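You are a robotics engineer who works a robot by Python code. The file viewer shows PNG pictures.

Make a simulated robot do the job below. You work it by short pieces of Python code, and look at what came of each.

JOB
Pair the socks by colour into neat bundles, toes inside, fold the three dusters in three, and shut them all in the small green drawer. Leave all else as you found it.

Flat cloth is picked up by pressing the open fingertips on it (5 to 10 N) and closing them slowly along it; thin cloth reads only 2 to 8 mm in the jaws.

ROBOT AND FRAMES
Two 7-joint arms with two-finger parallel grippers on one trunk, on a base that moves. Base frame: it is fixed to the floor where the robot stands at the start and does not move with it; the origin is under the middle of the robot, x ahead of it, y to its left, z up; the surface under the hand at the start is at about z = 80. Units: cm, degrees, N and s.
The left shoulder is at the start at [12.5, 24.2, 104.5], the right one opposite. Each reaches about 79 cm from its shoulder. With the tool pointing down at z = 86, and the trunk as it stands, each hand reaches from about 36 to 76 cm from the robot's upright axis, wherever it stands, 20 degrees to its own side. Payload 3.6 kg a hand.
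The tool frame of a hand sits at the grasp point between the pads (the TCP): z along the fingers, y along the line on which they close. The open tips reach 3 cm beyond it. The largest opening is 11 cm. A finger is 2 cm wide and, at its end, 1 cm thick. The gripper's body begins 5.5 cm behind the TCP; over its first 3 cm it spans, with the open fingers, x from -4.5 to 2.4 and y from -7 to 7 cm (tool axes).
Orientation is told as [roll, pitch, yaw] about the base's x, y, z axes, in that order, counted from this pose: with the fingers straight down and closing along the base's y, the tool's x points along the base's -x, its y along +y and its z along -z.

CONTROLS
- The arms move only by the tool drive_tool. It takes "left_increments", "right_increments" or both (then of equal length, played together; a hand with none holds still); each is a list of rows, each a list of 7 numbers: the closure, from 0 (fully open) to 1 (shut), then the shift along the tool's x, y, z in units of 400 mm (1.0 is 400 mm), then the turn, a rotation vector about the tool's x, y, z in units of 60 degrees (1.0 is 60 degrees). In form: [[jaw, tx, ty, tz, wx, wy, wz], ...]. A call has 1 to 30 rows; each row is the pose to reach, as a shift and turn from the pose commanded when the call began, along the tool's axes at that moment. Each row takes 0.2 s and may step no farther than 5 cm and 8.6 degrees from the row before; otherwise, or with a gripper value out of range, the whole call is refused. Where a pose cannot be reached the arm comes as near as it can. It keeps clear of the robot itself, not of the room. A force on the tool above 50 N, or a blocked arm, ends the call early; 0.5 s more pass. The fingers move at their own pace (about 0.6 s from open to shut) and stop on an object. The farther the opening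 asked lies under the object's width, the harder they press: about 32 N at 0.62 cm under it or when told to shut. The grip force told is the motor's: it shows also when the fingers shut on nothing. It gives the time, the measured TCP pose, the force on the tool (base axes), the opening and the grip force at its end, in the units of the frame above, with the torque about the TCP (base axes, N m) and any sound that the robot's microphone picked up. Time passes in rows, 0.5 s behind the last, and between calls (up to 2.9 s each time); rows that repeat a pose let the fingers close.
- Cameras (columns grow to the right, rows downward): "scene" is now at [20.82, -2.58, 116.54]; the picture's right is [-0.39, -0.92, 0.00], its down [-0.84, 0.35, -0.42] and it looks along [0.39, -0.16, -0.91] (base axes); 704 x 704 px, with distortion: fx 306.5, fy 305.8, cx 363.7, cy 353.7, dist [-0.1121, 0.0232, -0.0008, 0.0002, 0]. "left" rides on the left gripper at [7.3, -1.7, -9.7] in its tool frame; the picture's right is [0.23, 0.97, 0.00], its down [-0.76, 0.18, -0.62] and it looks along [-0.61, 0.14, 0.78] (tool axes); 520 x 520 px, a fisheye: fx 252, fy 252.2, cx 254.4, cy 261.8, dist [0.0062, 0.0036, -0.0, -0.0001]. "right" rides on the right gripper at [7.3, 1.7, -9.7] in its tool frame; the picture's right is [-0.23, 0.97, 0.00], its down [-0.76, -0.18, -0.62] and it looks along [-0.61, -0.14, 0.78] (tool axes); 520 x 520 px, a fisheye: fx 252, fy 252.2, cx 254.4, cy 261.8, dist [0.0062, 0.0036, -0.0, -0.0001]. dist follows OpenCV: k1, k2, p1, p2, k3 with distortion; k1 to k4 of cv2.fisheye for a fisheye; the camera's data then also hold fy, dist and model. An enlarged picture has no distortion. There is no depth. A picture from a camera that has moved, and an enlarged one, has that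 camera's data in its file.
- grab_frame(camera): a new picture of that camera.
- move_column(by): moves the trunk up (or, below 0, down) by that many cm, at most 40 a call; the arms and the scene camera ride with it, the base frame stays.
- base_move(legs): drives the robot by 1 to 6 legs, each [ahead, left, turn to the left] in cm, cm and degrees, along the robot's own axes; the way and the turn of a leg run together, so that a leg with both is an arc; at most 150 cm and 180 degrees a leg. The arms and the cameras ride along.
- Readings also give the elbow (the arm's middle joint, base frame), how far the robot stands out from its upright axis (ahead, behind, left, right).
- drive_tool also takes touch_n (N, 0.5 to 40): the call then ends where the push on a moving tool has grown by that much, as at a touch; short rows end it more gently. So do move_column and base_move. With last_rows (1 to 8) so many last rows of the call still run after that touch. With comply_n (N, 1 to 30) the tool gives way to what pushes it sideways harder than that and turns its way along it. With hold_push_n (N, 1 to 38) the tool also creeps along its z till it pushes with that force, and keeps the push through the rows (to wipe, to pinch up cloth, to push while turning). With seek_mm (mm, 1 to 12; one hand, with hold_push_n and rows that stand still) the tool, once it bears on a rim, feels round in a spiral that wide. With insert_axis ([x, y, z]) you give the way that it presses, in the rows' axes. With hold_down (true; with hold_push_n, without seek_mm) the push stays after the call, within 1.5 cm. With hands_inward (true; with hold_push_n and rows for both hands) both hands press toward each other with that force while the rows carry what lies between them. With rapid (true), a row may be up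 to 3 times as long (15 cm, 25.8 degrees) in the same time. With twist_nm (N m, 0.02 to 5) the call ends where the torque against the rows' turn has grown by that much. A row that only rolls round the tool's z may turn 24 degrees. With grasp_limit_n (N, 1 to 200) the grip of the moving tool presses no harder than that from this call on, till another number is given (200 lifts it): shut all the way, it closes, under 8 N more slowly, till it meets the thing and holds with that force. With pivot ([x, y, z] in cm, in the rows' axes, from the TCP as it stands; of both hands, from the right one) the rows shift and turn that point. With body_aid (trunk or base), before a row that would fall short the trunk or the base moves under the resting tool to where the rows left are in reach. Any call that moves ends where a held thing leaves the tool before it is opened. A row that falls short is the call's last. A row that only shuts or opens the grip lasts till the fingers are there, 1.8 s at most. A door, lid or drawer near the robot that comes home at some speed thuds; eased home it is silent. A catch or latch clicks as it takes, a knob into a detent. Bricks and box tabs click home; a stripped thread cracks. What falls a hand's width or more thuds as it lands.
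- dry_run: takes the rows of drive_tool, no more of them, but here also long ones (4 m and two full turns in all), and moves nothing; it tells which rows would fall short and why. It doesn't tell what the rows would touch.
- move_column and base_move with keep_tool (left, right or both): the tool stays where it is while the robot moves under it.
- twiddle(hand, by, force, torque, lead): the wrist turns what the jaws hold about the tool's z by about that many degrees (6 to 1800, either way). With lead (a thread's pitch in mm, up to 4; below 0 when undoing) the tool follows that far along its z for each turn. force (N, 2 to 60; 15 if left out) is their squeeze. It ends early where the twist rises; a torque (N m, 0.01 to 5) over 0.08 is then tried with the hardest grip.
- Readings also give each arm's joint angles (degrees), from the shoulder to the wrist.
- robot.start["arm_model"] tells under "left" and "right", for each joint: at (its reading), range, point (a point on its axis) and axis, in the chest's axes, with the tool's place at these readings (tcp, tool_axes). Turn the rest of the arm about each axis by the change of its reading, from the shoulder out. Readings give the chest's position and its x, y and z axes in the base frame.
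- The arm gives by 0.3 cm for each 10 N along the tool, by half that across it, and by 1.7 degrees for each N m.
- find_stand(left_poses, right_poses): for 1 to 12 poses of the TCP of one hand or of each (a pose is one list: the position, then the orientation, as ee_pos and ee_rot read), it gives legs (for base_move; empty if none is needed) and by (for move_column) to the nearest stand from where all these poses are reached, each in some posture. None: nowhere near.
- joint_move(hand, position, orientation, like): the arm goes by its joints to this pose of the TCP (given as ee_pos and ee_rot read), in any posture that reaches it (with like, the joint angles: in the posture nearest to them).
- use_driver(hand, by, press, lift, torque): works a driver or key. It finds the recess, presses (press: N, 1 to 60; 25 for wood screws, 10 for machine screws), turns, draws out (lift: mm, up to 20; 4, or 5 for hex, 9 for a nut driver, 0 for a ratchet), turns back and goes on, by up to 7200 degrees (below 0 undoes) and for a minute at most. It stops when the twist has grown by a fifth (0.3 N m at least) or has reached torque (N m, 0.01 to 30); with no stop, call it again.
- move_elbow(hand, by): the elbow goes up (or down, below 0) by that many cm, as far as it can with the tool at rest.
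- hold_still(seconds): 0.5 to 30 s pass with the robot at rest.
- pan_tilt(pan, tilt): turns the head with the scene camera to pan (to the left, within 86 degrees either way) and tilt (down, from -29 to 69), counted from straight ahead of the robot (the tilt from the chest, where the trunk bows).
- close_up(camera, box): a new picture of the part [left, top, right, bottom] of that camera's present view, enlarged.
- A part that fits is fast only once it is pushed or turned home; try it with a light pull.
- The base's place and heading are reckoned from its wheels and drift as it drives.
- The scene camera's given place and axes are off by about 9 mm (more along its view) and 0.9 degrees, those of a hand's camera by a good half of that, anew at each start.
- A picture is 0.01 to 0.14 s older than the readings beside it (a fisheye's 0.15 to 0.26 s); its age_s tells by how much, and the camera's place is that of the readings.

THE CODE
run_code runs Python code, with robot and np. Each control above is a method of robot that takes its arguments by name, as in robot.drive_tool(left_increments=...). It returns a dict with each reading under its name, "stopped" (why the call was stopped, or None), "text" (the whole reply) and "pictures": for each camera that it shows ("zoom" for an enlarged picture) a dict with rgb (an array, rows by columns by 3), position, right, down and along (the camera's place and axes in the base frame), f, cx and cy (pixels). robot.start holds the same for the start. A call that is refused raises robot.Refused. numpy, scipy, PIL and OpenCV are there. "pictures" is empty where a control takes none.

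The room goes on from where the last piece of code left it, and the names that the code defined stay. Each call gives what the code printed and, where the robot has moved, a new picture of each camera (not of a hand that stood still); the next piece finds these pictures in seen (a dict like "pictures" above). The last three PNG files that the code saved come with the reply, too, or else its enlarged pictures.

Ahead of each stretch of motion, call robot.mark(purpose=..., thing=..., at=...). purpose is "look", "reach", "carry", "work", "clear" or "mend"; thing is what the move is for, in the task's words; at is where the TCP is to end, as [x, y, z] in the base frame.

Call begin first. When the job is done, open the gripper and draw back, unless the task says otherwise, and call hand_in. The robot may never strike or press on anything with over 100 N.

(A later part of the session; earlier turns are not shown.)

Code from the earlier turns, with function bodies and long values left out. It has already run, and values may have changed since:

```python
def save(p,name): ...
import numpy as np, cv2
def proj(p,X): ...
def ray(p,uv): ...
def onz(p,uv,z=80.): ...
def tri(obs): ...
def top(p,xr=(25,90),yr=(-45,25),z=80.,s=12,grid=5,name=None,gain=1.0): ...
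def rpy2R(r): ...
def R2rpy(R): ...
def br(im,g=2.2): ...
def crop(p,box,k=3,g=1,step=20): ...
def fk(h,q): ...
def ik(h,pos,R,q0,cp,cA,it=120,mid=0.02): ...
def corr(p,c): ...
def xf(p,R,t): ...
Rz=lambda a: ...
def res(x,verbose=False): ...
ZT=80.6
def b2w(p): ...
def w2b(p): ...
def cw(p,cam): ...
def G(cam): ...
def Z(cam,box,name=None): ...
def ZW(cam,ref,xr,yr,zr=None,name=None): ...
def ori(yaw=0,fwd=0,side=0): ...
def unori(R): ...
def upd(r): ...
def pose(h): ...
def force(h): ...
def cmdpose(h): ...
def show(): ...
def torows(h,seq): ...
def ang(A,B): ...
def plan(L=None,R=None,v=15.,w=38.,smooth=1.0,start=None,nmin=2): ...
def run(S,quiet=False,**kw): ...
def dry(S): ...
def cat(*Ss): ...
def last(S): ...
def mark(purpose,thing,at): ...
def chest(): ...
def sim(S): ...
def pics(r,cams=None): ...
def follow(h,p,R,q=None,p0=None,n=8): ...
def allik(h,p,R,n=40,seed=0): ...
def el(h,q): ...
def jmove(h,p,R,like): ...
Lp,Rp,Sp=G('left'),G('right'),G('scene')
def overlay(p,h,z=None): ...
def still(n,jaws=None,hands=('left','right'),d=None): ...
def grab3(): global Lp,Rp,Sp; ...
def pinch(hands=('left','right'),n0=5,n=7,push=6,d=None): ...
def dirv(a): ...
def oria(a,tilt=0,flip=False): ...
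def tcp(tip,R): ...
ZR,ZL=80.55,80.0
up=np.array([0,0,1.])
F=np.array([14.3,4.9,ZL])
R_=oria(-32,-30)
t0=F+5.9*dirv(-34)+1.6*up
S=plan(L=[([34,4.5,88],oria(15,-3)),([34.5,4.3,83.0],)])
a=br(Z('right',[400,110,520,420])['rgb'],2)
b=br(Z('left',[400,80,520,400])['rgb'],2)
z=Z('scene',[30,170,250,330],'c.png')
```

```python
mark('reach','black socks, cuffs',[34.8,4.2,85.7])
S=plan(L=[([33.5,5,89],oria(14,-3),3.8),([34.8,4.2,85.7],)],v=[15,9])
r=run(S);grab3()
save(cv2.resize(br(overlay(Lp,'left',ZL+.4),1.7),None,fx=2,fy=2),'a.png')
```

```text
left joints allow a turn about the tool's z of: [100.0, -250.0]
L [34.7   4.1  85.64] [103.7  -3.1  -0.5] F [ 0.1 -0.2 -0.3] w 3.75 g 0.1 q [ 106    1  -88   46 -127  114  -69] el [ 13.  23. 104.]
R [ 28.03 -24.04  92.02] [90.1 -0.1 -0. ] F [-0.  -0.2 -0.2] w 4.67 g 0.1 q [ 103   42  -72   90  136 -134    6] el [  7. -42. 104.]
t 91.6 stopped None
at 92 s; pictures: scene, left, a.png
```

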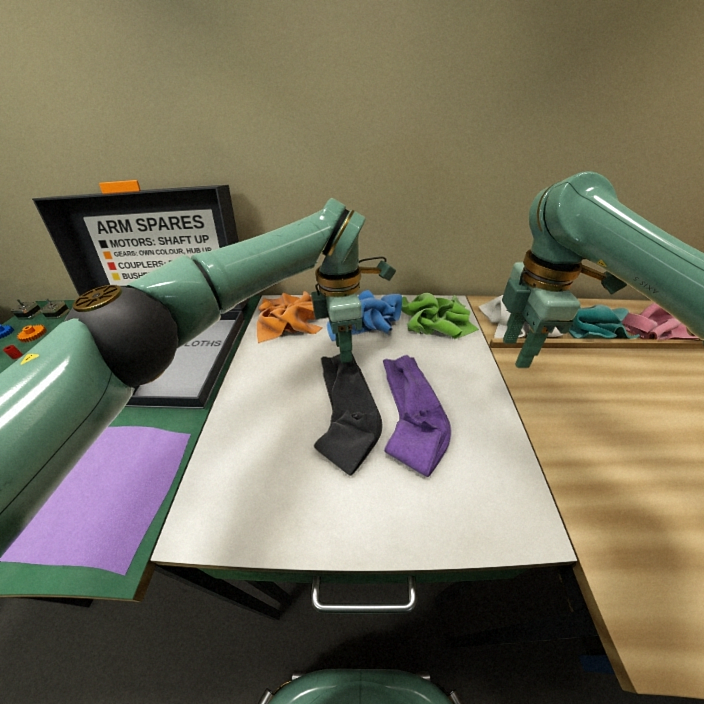

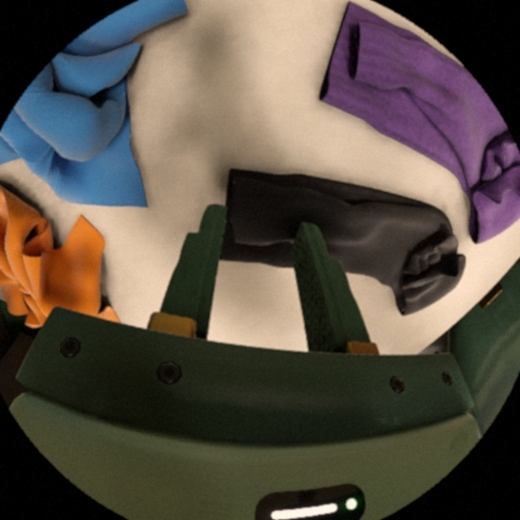

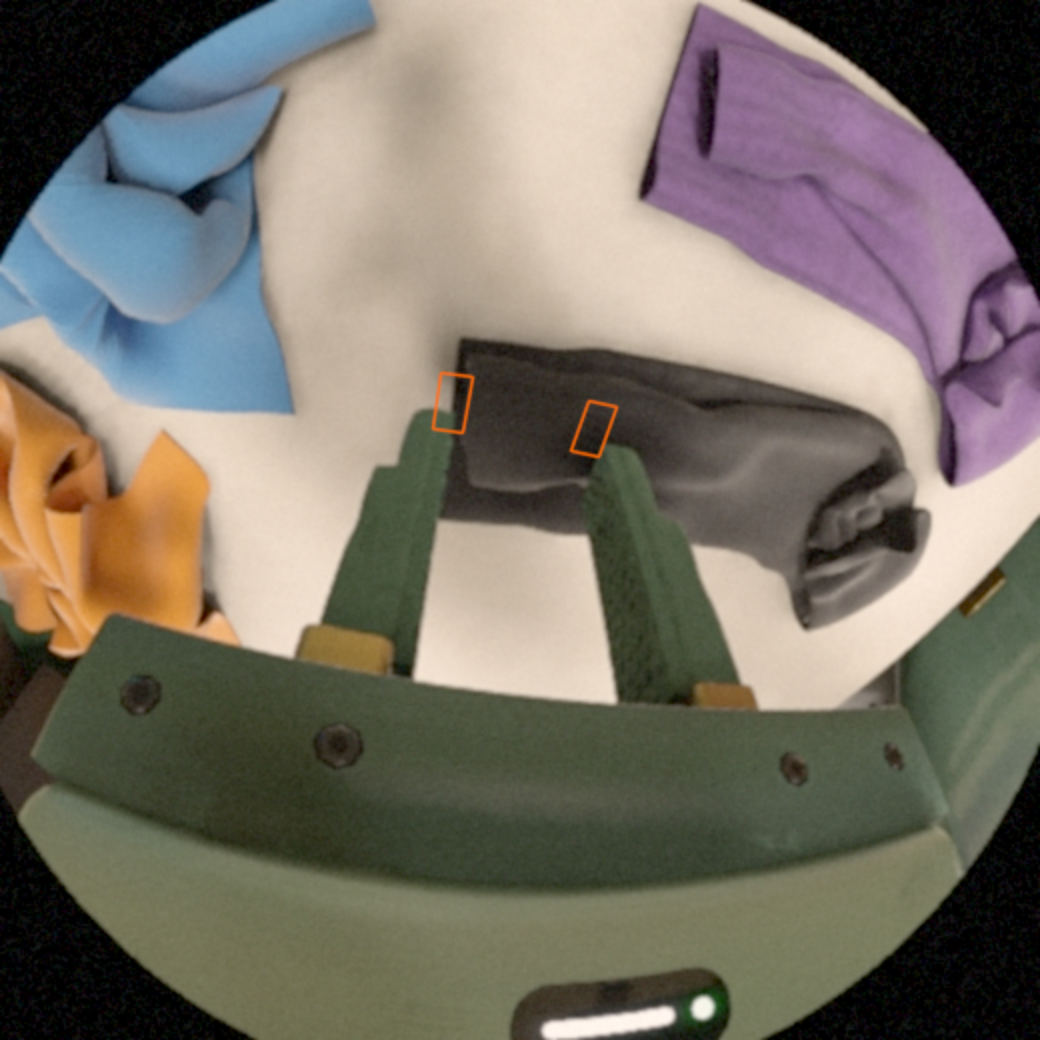

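```python
p=np.array([34.7,4.1,83.6])+0.8*dirv(14)+0.4*dirv(104)
mark('reach','black socks, cuffs',p)
r=run(plan(L=[(p,)],v=6),quiet=True)
r=pinch(('left',),n0=5,n=7,d=-1.5*dirv(14))
F=np.array([24.0,2.0,ZL])
mark('work','black socks, fold cuffs over',[15,3.6,85])
r=run(plan(L=[tcp(F+7.6*dirv(14)+5.2*up,oria(14,-4)),tcp(F+3*dirv(14)+8.6*up,oria(8,0)),tcp(F+9.2*up,oria(2,5))],v=9))
z=Z('left',[170,100,410,340]);save(br(z['rgb'],1.8),'a.png')
z=Z('scene',[300,370,400,480]);save(br(z['rgb'],2.2),'b.png')
```

```text
left joints allow a turn about the tool's z of: [100.0, -250.0]
left joints allow a turn about the tool's z of: [110.0, -250.0]
L [33.97  4.39 83.32] [103.8  -3.1  -0.7] F [1.5 0.3 6.5] w 0.53 g 7.5 q [ 104    3  -88   50 -128  111  -66] el [ 13.  24. 103.]
R [ 27.99 -24.03  92.04] [90.1 -0.1 -0. ] F [-0.  -0.2 -0.1] w 4.67 g 0.2 q [ 103   42  -72   90  136 -134    6] el [  7. -42. 104.]
t 95.4 stopped None
left joints allow a turn about the tool's z of: [130.0, -240.0]
L [23.62  1.88 92.21] [92.1  5.1  0.6] F [ 0.  -0.4  0.2] w 0.5 g 6.6 q [ 113   13  -86   90 -128  117  -50] el [ 13.  29. 108.]
R [ 28.02 -24.05  92.03] [90.1 -0.1 -0. ] F [-0.2 -0.3 -0.1] w 4.67 g 0.1 q [ 103   42  -72   90  136 -134    6] el [  7. -42. 104.]
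t 98.0 stopped None
at 98 s; pictures: scene, left, a.png, b.png
```

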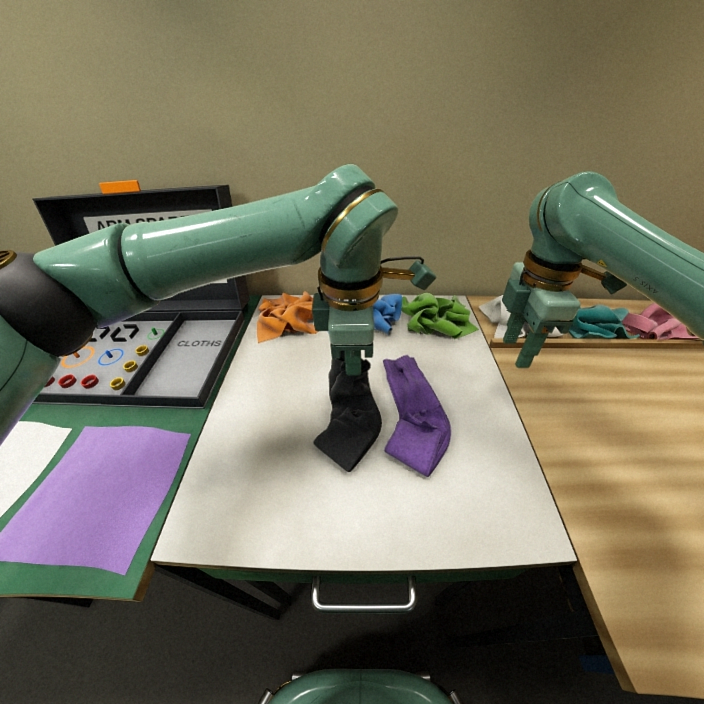

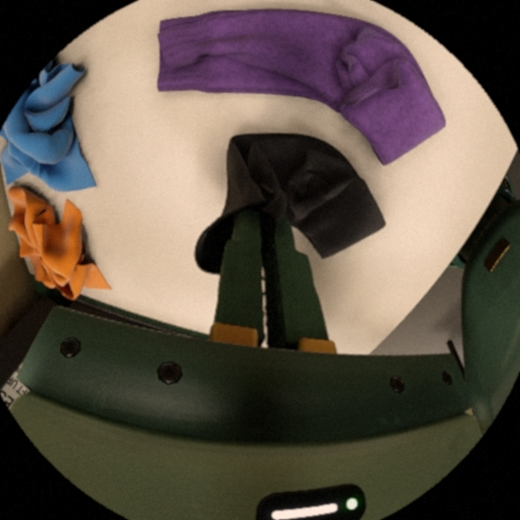

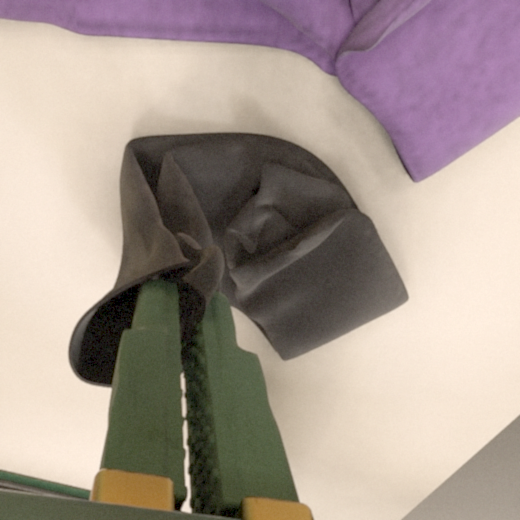

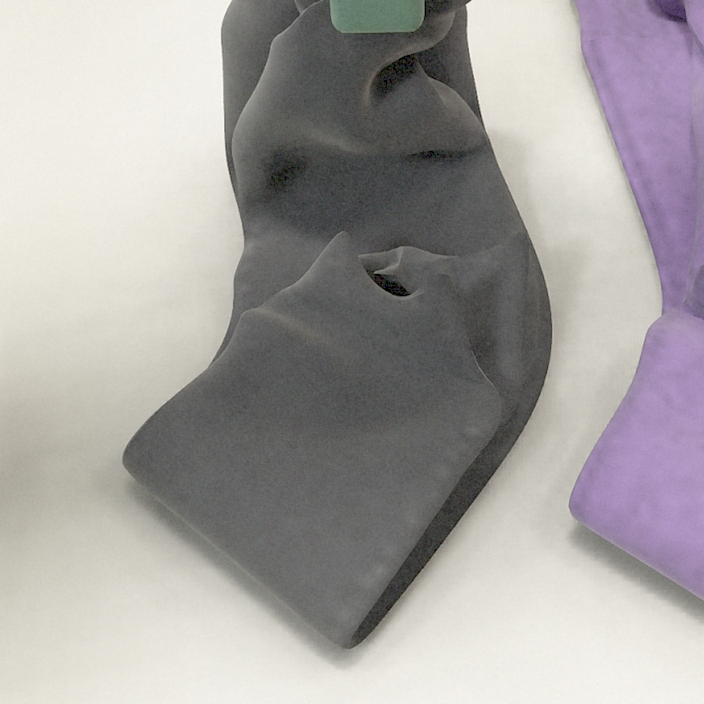

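```python
R_=oria(-10,25);t0=np.array([16.3,3.2,ZL+2.7])
S=plan(L=[tcp([20.2,2.3,ZL+7.6],oria(-4,14)),tcp([17.3,2.9,ZL+5],oria(-8,22)),tcp(t0,R_)],v=8)
d=dry(S)
if 'every row' in d['text']:
    r=run(S)
    z=Z('left',[130,90,370,330]);save(br(z['rgb'],1.8),'a.png')
```

```text
dry 10 rows: every row is in reach
left joints allow a turn about the tool's z of: [210.0, -210.0]
L [15.07  3.46 85.39] [79.  24.4 -4.8] F [-0.1 -0.5  0.5] w 0.5 g 6.0 q [ 108   21  -94  127 -151  108  -28] el [ 12.  33. 105.]
R [ 28.   -24.03  92.05] [90. -0. -0.] F [-0.3 -0.4 -0.1] w 4.67 g 0.0 q [ 103   42  -72   90  136 -134    6] el [  7. -42. 104.]
t 100.5 stopped None
at 100 s; pictures: scene, left, a.png
```

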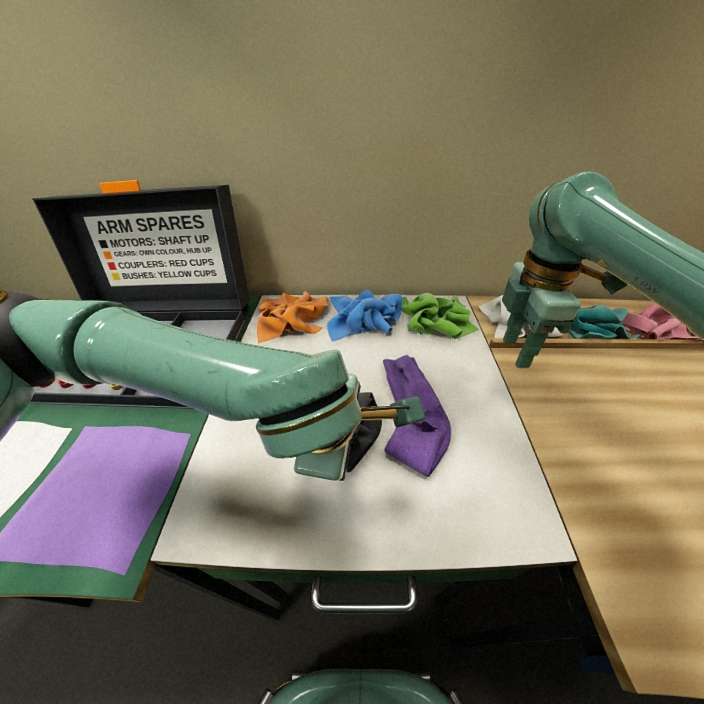

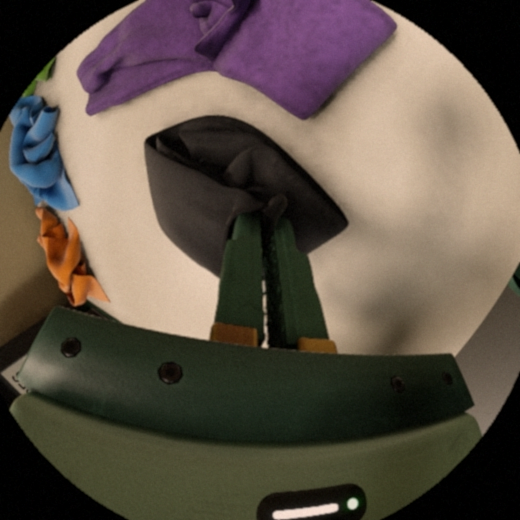

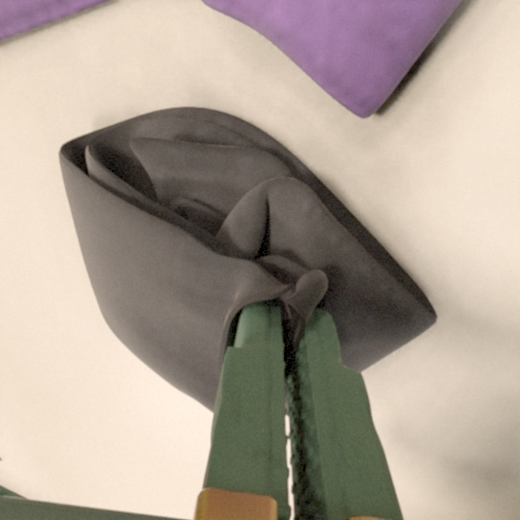

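```python
grab3()
a=top(Lp,(5,30),(-14,12),ZL+.4,22,gain=2);b=top(Lp,(5,30),(-14,12),ZL+2.2,22,gain=2);save(np.hstack([a,b]),'a.png')
```

```text
at 100 s; pictures: a.png
```

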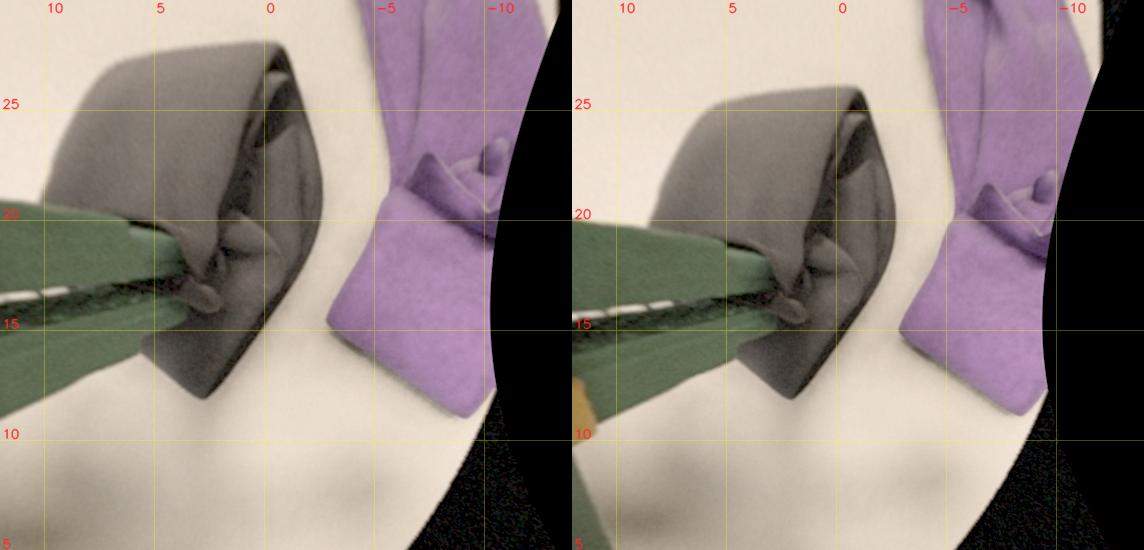

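```python
R_=oria(3,25);t0=np.array([15.0,1.3,ZL+2.2])
r=run(plan(L=[tcp([15.6,1.8,ZL+3],oria(-2,25)),tcp(t0,R_)],v=4),quiet=True)
grab3();a=top(Lp,(5,30),(-14,12),ZL+2.0,22,gain=2);save(a,'a.png')
```

```text
left joints allow a turn about the tool's z of: [190.0, -190.0]
at 102 s; pictures: scene, left, a.png
```

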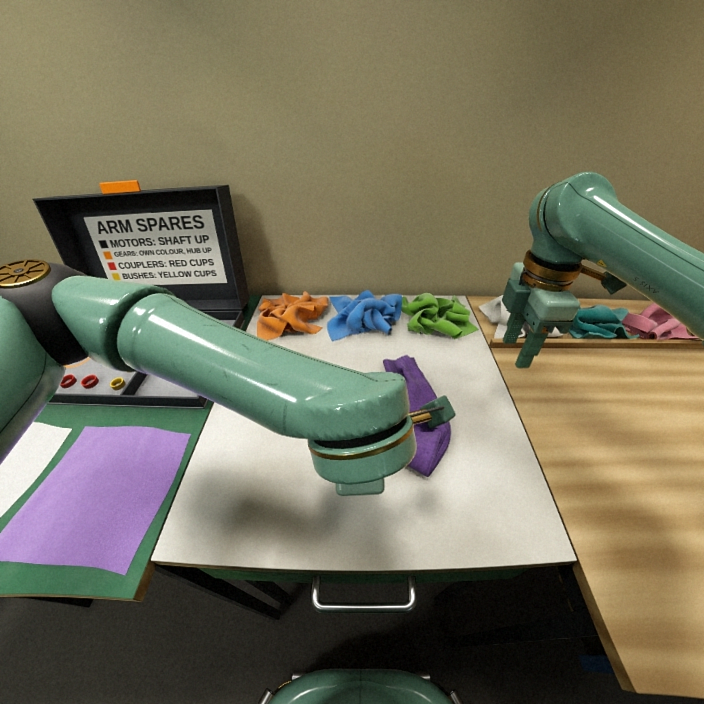

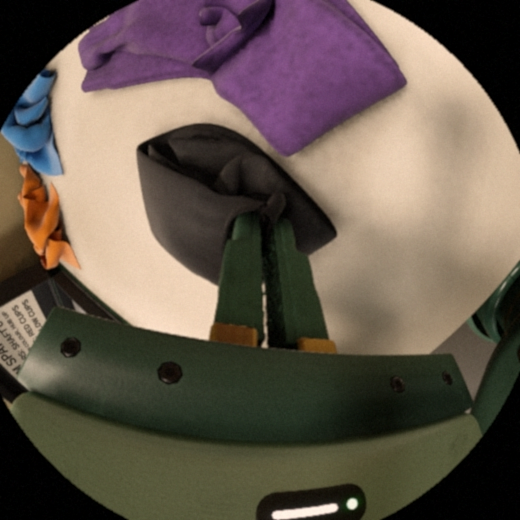

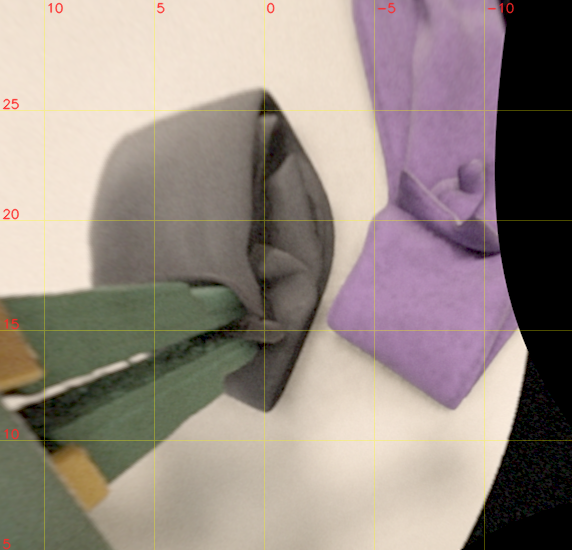

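```python
mark('mend','black socks, cuff flap',[13.7,-1,84.8])
R_=oria(17,25);t0=np.array([15.0,-0.7,ZL+1.9])
r=run(plan(L=[tcp([17.5,1.3,ZL+6],oria(10,18)),tcp([17.0,-0.6,ZL+6],oria(17,18)),tcp([15.4,-0.9,ZL+3.6],oria(17,25)),tcp(t0,R_)],v=6),quiet=True)
grab3();a=top(Lp,(5,30),(-14,12),ZL+2.0,22,gain=2);save(a,'a.png')
```

```text
left joints allow a turn about the tool's z of: [200.0, -180.0]
at 105 s; pictures: scene, left, a.png
```

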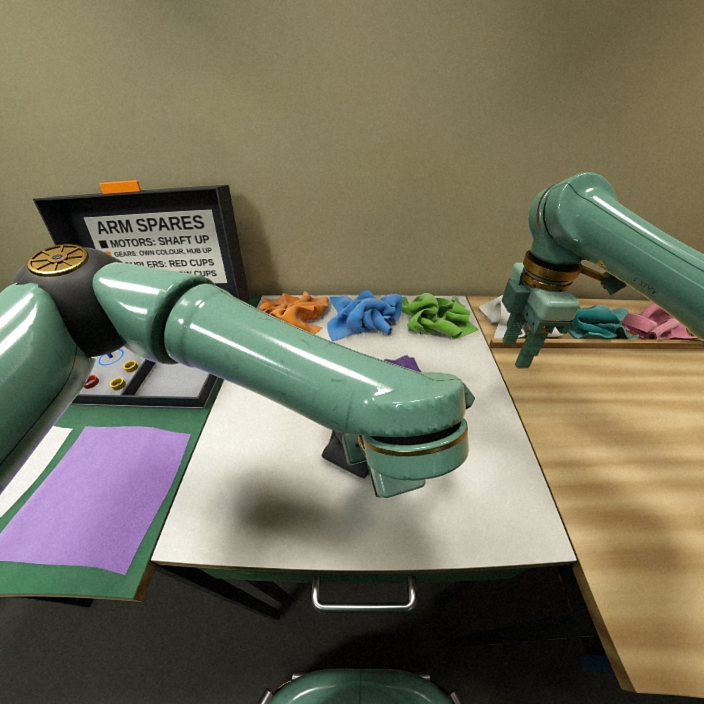

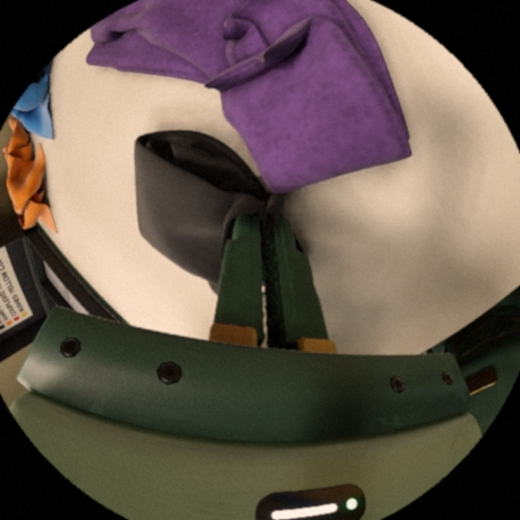

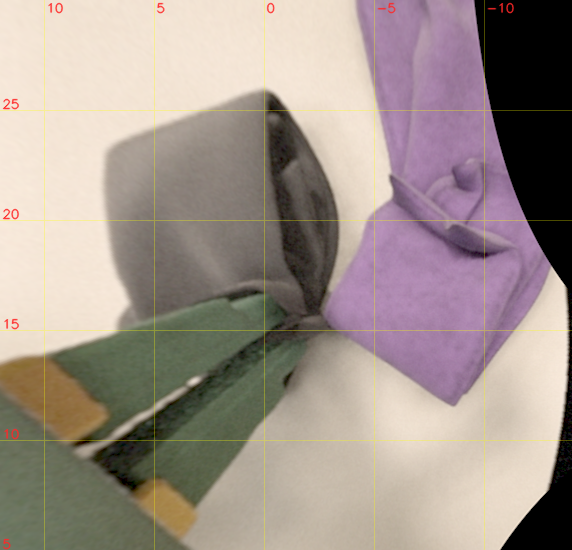

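```python
mark('clear','black bundle',[16,20,93])
S=plan(L=[tcp(t0-0.4*dirv(17)+0.2*up,R_)+(1.8,),tcp(t0-3.5*dirv(17)+0.5*up,R_)+(1.8,),tcp(t0-3.5*dirv(17)+7*up,oria(10,12))+(3.0,)],v=[1.2,5,10])
r=run(S,quiet=True)
mark('reach','purple socks, cuffs',[33.8,-6.6,86.2])
S=plan(L=[([14,16,93],ori(90)),([16,21,93],)],R=[([33,-8,89.5],oria(11,-3),3.8),([33.8,-6.6,86.2],)],v=[15,9])
r=run(S);grab3()
save(cv2.resize(br(overlay(Rp,'right',ZR+.4),1.3),None,fx=2,fy=2),'a.png')
z=Z('scene',[290,370,420,500]);save(br(z['rgb'],2.2),'b.png')
```

```text
left joints allow a turn about the tool's z of: [170.0, -210.0]
left joints allow a turn about the tool's z of: [120.0, -260.0] | right joints allow a turn about the tool's z of: [210.0, -180.0]
L [16.02 21.05 92.99] [90. -0. -0.] F [-0.1 -0.4  0. ] w 3.0 g 0.0 q [ 121   51  -92  120 -116  114  -58] el [  3.  47. 110.]
R [33.84 -6.61 86.19] [100.9  -2.9  -0.8] F [ 0.  -0.3  0. ] w 3.77 g 0.0 q [  98    7  -69   56  120 -130   -8] el [ 13. -25. 101.]
t 110.6 stopped None
at 111 s; pictures: scene, right, left, a.png, b.png
```

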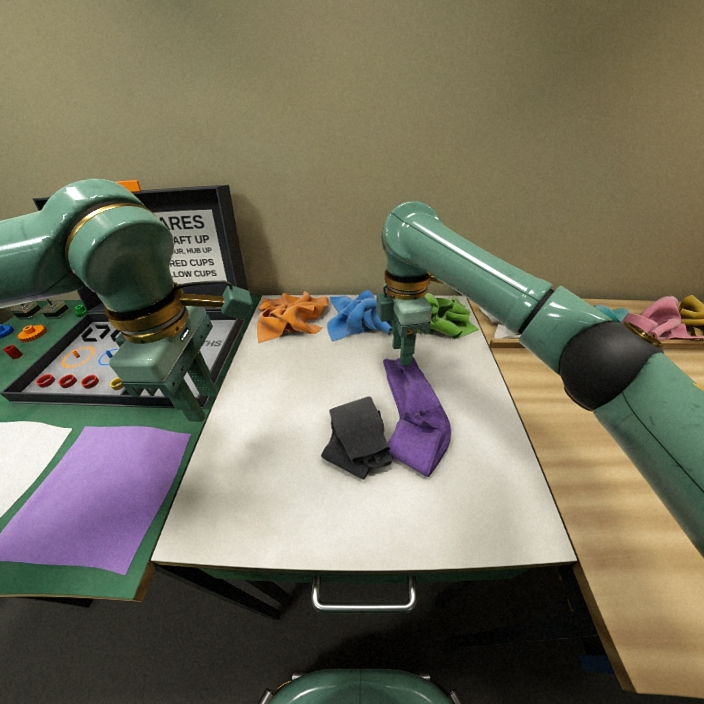

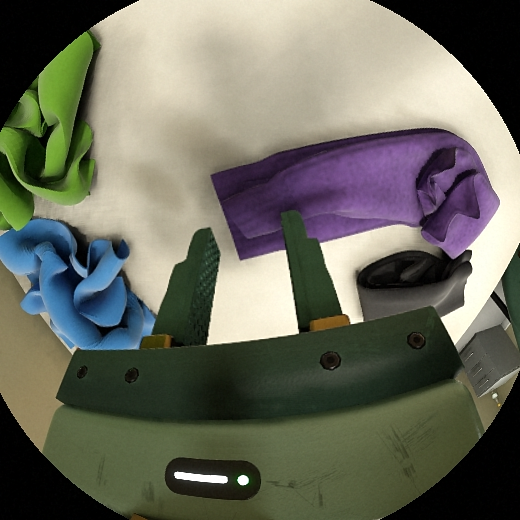

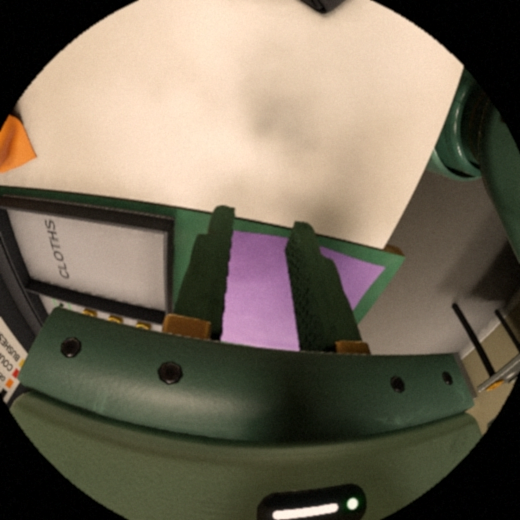

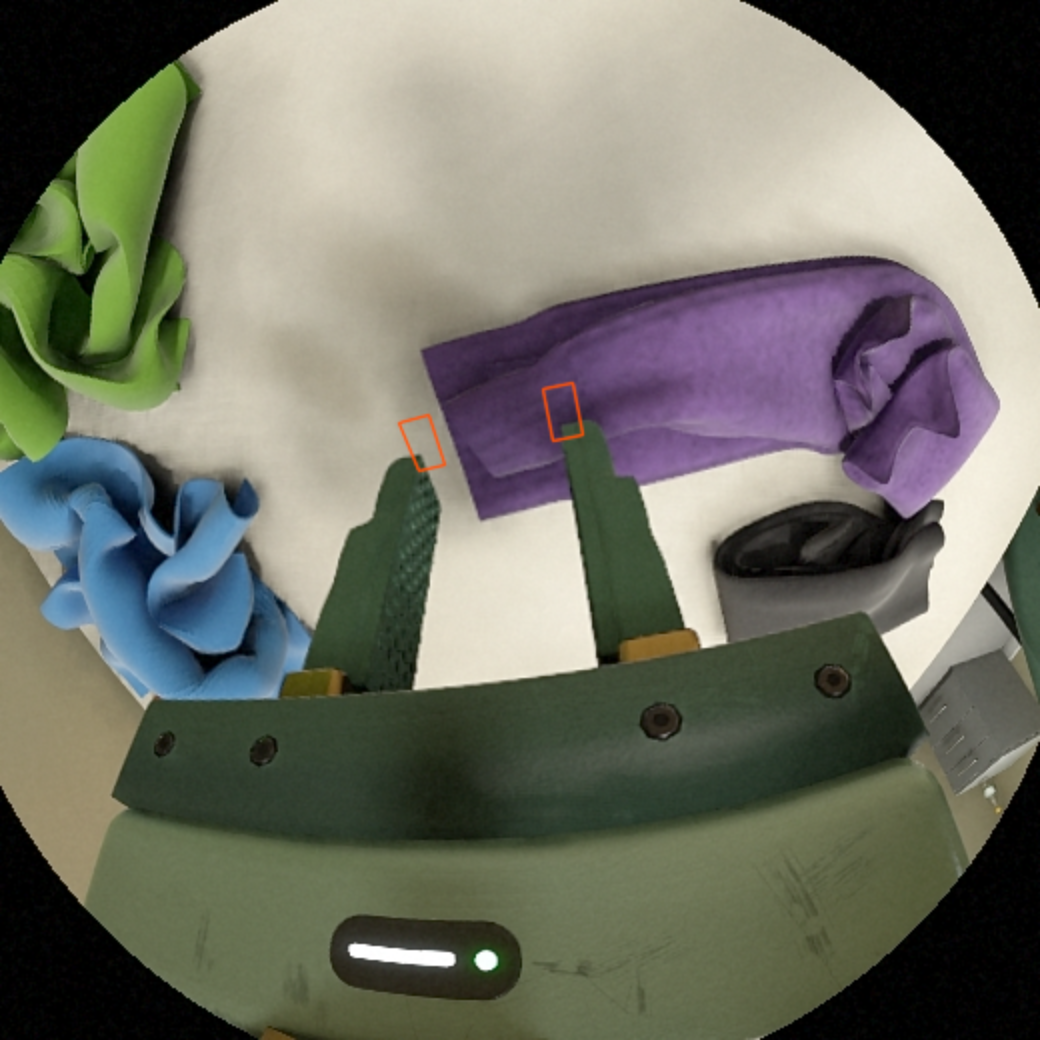

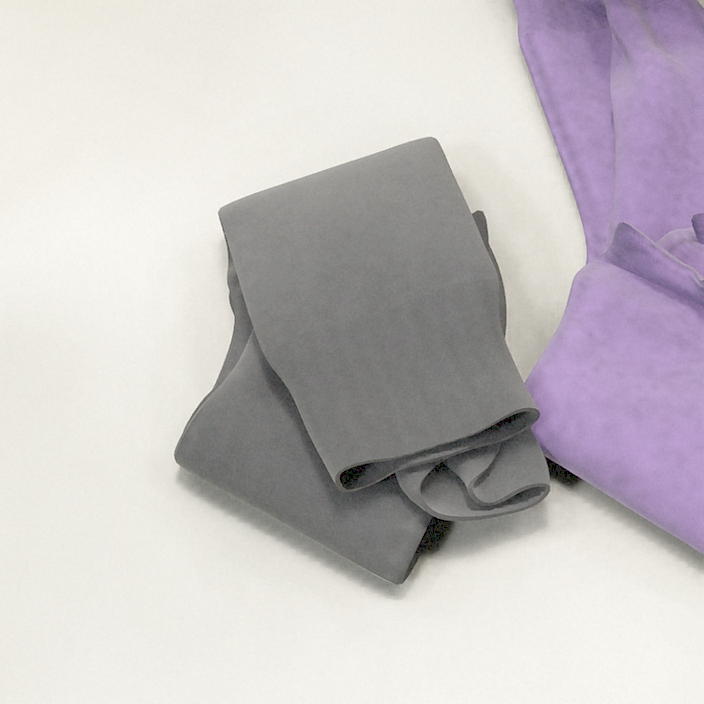

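```python
p=np.array([33.84,-6.55,84.2])-0.25*dirv(11)
mark('reach','purple socks, cuffs',p)
r=run(plan(R=[(p,)],v=6),quiet=True)
r=pinch(('right',),n0=5,n=7,d=-1.5*dirv(11))
F=np.array([23.3,-8.5,ZR])
mark('work','purple socks, fold cuffs over',[13.5,-8.2,85.3])
r=run(plan(R=[tcp(F+7.0*dirv(11)+5.0*up,oria(11,-4)),tcp(F+2.5*dirv(11)+8.3*up,oria(8,0)),tcp([20.3,-8.4,ZR+8],oria(3,12))],v=9))
grab3();z=Z('right',[130,90,400,360]);save(br(z['rgb'],1.3),'a.png')
a=top(Rp,(5,30),(-20,6),ZR+1,22);save(a,'b.png')
```

```text
right joints allow a turn about the tool's z of: [210.0, -170.0]
right joints allow a turn about the tool's z of: [210.0, -180.0]
L [15.97 21.03 92.99] [90.1  0.1  0. ] F [-0.  -0.2  0. ] w 3.0 g 0.1 q [ 121   51  -92  120 -116  114  -58] el [  3.  47. 110.]
R [32.16 -6.8  83.8 ] [100.9  -2.6  -1. ] F [ 1.3 -0.2  6.1] w 0.4 g 31.6 q [  95   10  -70   64  118 -128   -5] el [ 12. -27.  99.]
t 114.4 stopped None
right joints allow a turn about the tool's z of: [190.0, -230.0]
L [16.   21.01 92.98] [90. -0. -0.] F [-0.1 -0.2  0.2] w 3.0 g 0.0 q [ 121   51  -92  120 -116  114  -58] el [  3.  47. 110.]
R [19.67 -8.5  91.39] [93.3 11.8  0.8] F [ 0.1 -0.2  0.4] w 0.4 g 32.1 q [ 104   30  -76  114  124 -124   33] el [ 10. -36. 104.]
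t 117.3 stopped None
at 117 s; pictures: scene, right, a.png, b.png
```

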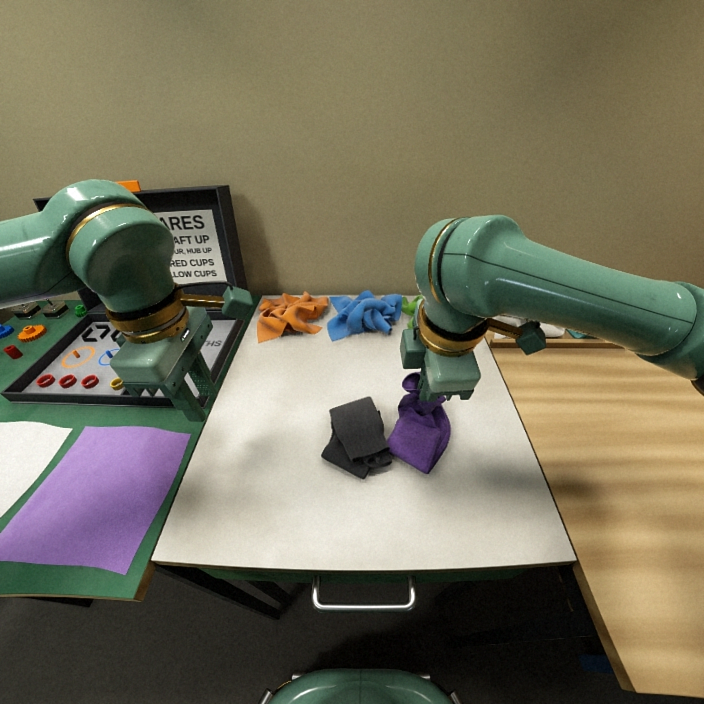

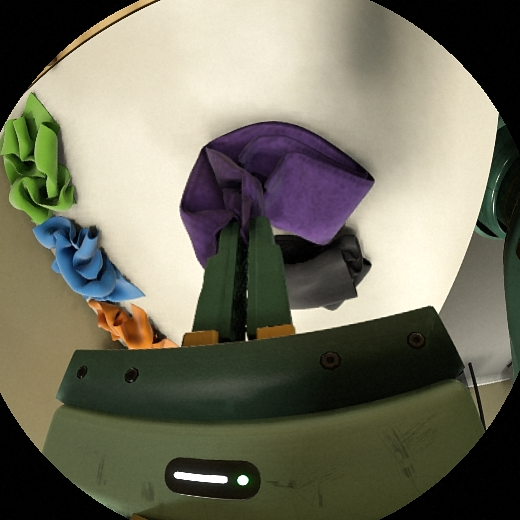

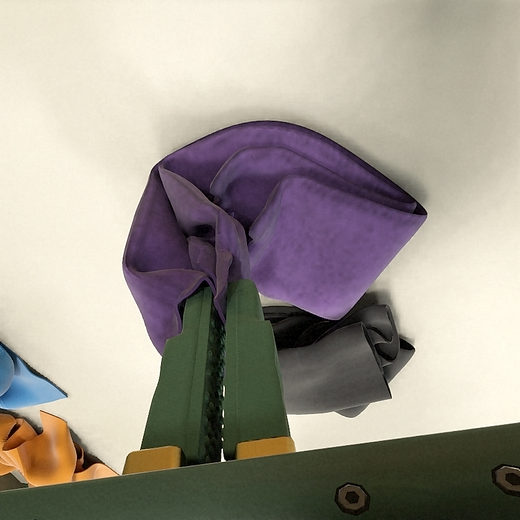

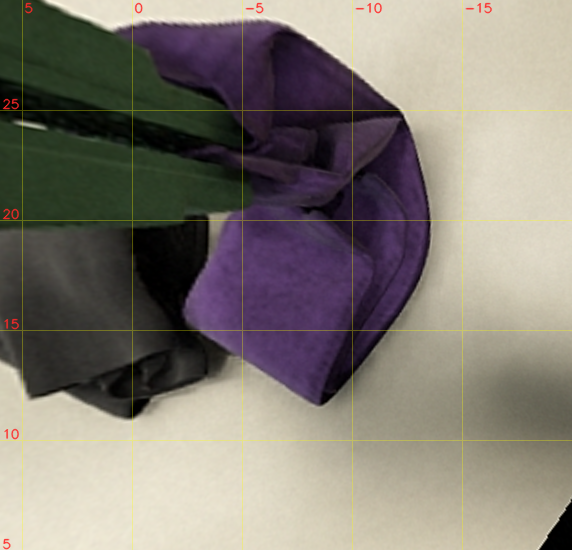

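```python
R_=oria(2,25);t0=np.array([15.0,-8.5,ZR+2.0])
S=plan(R=[tcp([16.3,-8.5,ZR+5],oria(2,22)),tcp(t0,R_)],v=7)
d=dry(S)
if 'every row' in d['text']:
    r=run(S);grab3();a=top(Rp,(5,30),(-20,6),ZR+2,22);save(a,'a.png')
```

```text
dry 9 rows: every row is in reach
right joints allow a turn about the tool's z of: [120.0, -240.0]
L [16.   21.03 92.99] [90.1  0.1  0. ] F [-0.1 -0.3  0.1] w 3.0 g 0.1 q [ 121   51  -92  120 -116  114  -58] el [  3.  47. 110.]
R [13.77 -8.49 85.34] [91.9 24.9  1. ] F [0.3 0.  0.5] w 0.4 g 32.2 q [  97   31  -85  136  102 -124   52] el [ 10. -37. 100.]
t 119.4 stopped None
at 120 s; pictures: scene, right, a.png
```

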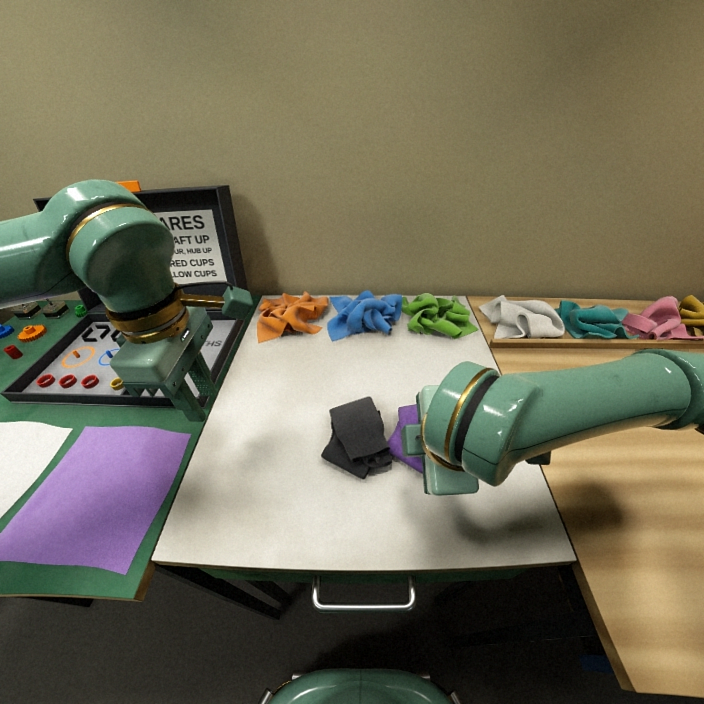

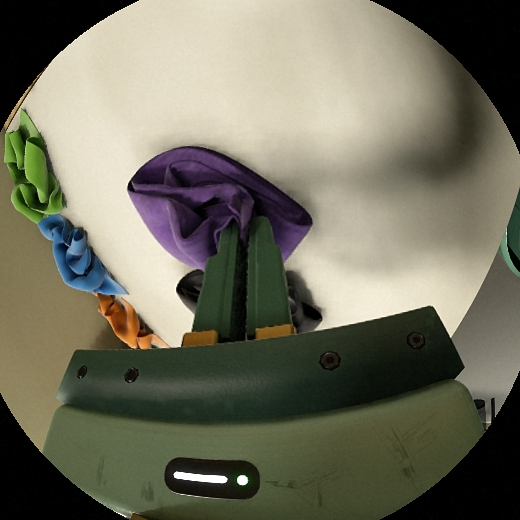

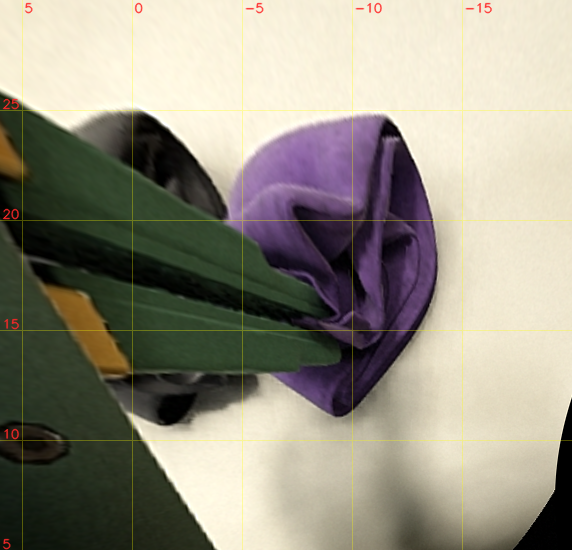

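```python
mark('clear','purple bundle',[14,-22,93])
S=plan(R=[tcp(t0-0.4*dirv(2)+0.2*up,R_)+(1.8,),tcp(t0-3.3*dirv(2)+0.5*up,R_)+(1.8,),tcp(t0-3.0*dirv(2)+7*up,oria(2,12))+(3.0,),([15,-21,93],ori(90))],v=[1.2,5,10,15])
r=run(S);grab3()
z=Z('scene',[310,370,470,500]);save(br(z['rgb'],1.8),'b.png')
a=top(Sp,(0,30),(-20,15),ZT+1.5,22,gain=1.5,name='a.png')
```

```text
right joints allow a turn about the tool's z of: [190.0, -220.0]
L [16.   21.   92.99] [90.   0.1  0.1] F [ 0.4 -0.2  0.3] w 3.0 g 0.0 q [ 121   51  -92  120 -116  114  -58] el [  3.  47. 110.]
R [ 14.89 -21.07  93.01] [89.9  0.4  0.1] F [-0.1 -0.3  0.1] w 3.05 g 0.0 q [ 108   53  -75  123  144 -128   27] el [  3. -47. 105.]
t 123.0 stopped None
at 123 s; pictures: scene, right, b.png, a.png
```

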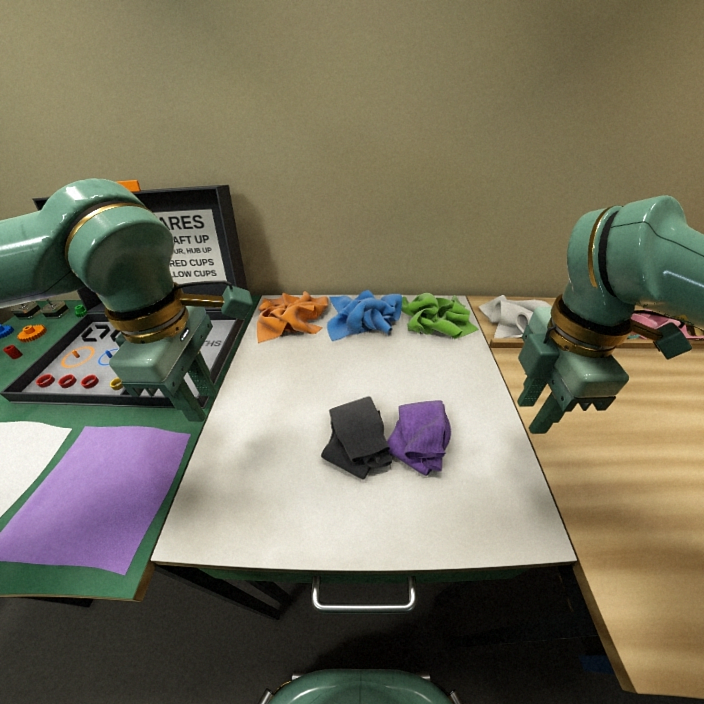

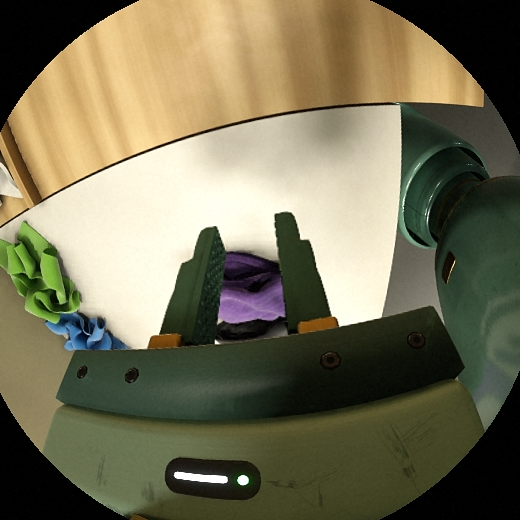

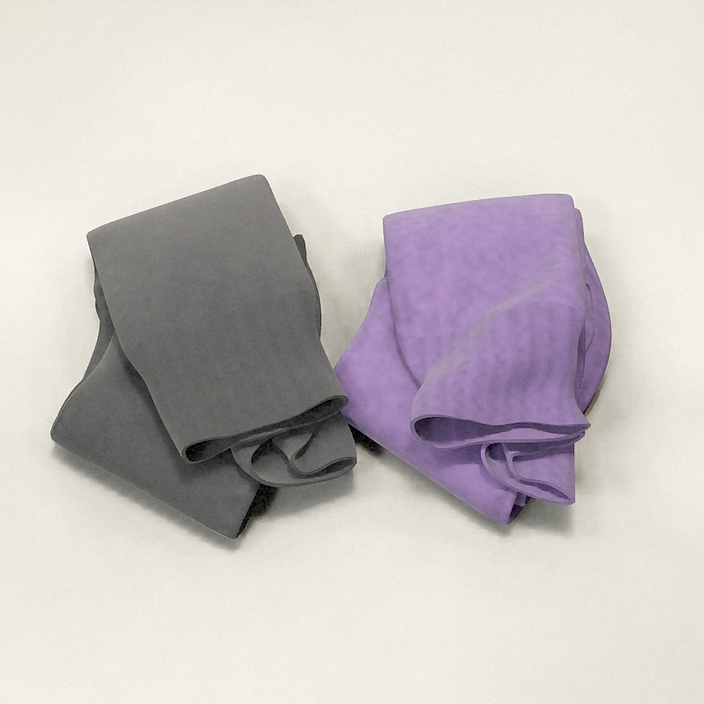

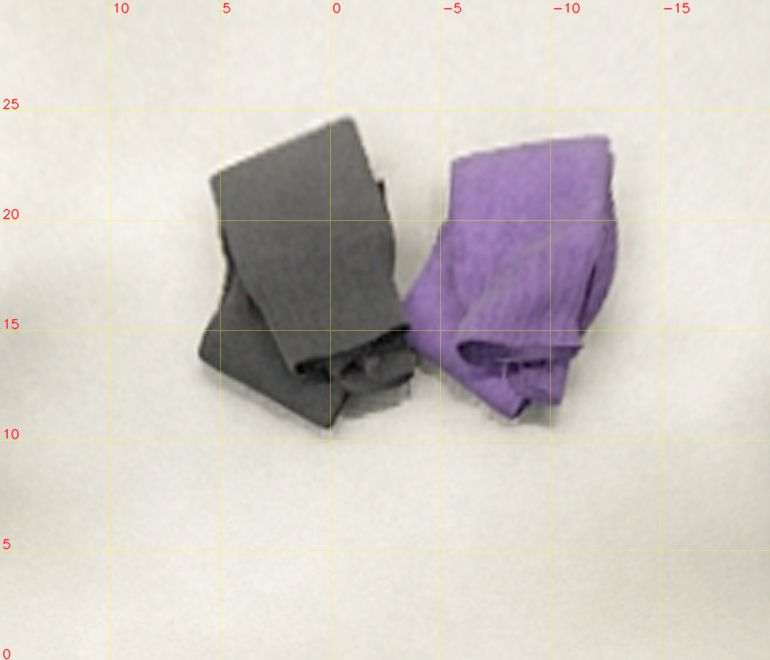

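```python
def onv(p,uv,v):
    d=ray(p,uv);t=(v-p['position'][1])/d[:,1];return p['position']+d*t[:,None]
print(Rp['position'])
print(onv(Rp,[(401,205),(410,235),(432,248),(436,255),(441,300),(452,330),(470,185),(455,215),(440,230)],-3).round(1))
save(crop(Rp,(380,90,520,400),3,2),'a.png')
zd=Z('scene',[250,265,370,365],'b.png');zd2=Z('scene',[365,265,485,365],'c.png')
```

```text
[ 12.67 -28.5  102.55]
[[-12.6  -3.   59.3]
 [ -9.   -3.   69.8]
 [-11.2  -3.   74.2]
 [-10.9  -3.   76. ]
 [ -6.7  -3.   84.6]
 [ -5.8  -3.   89.4]
 [-38.2  -3.   53.4]
 [-22.6  -3.   65.8]
 [-15.8  -3.   69.8]]
at 123 s; pictures: a.png, b.png, c.png
```

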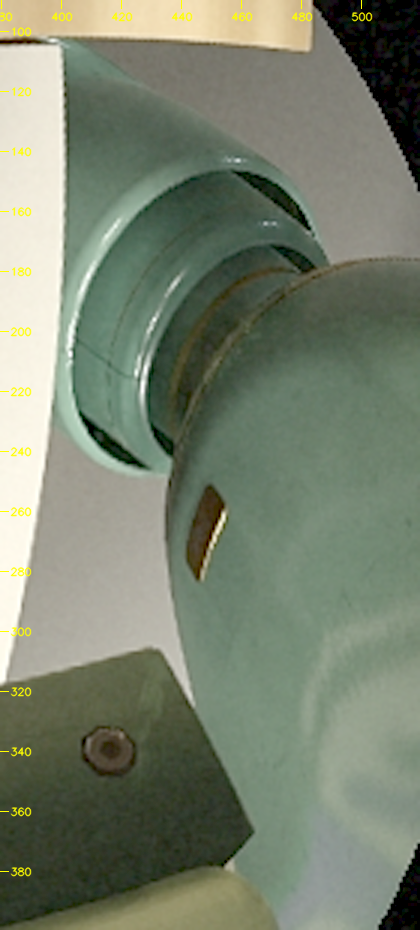

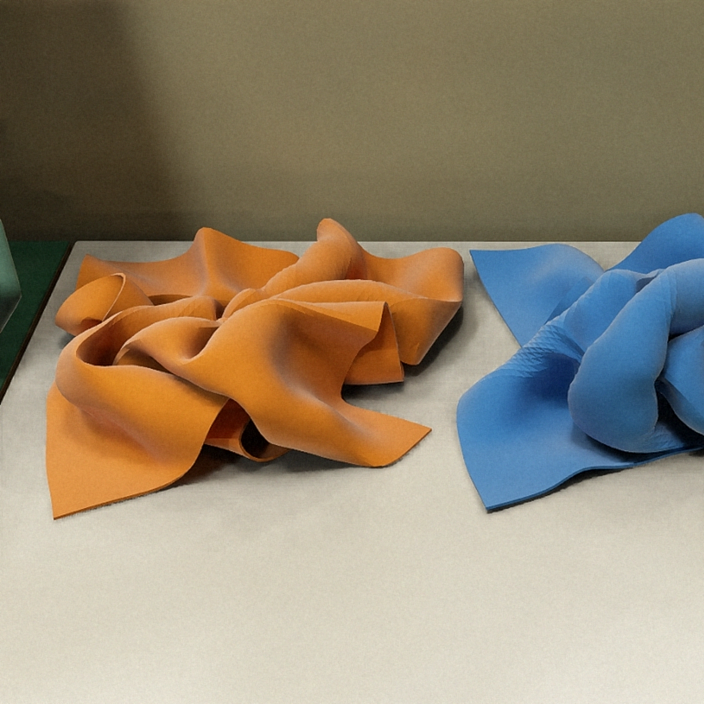

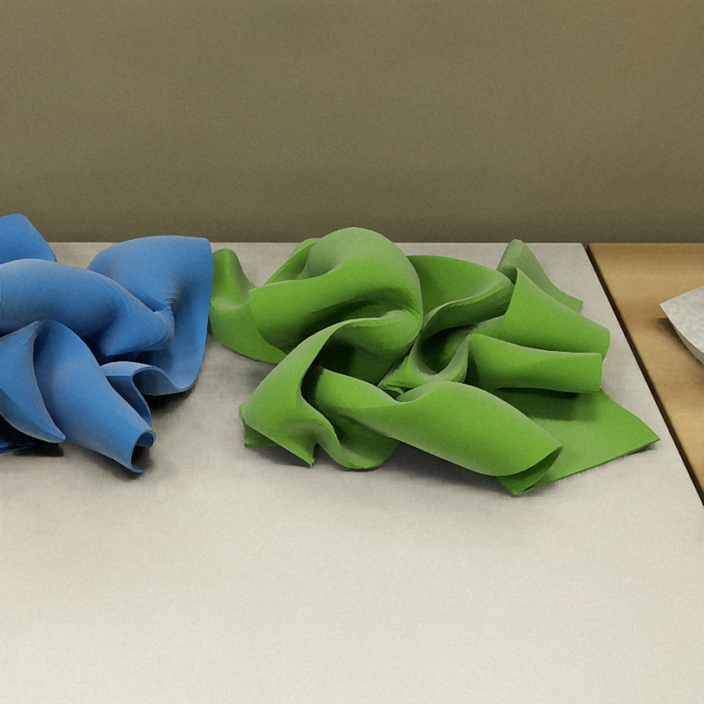

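```python
mark('reach','black bundle',[17.7,1.2,84.6])
r=run(plan(L=[([17.7,2.5,89],ori(90),3.6),([17.7,1.2,87],),([17.7,1.2,84.6],)],v=[16,9,6]))
mark('carry','black bundle',[10.5,20.3,84.2])
S=still(4,None,('left',))
S=cat(S,plan(L=[([16.5,8,S['left'][-1][0][2]],),([10.5,20.3,S['left'][-1][0][2]],)],start=last(S),v=9))
d=dry(S)
if 'every row' in d['text']: r=run(S,hold_push_n=3)
```

```text
left joints allow a turn about the tool's z of: [140.0, -230.0]
L [17.65  1.14 84.66] [89.6 -0.  -0.1] F [0.3 0.3 1.4] w 3.6 g 0.1 q [ 108   14  -92  101 -123  106  -38] el [ 13.  30. 105.]
R [ 14.95 -21.04  93.  ] [89.9 -0.1  0. ] F [-0.2 -0.5  0.1] w 3.05 g 0.2 q [ 108   52  -76  122  144 -128   27] el [  3. -47. 106.]
t 125.7 stopped None
dry 18 rows: every row is in reach
left joints allow a turn about the tool's z of: [140.0, -240.0]
L [10.43 20.32 84.38] [89.6 -0.2 -0.3] F [ 0.2 -0.8  2.5] w 3.6 g 0.1 q [ 110   54  -95  134 -124  104  -43] el [  3.  48. 105.]
R [ 14.94 -21.05  93.  ] [89.9 -0.1  0. ] F [ 0.2 -0.1  0. ] w 3.05 g 0.1 q [ 108   52  -76  122  144 -128   27] el [  3. -47. 106.]
t 130.1 stopped None
at 130 s; pictures: scene, left
```

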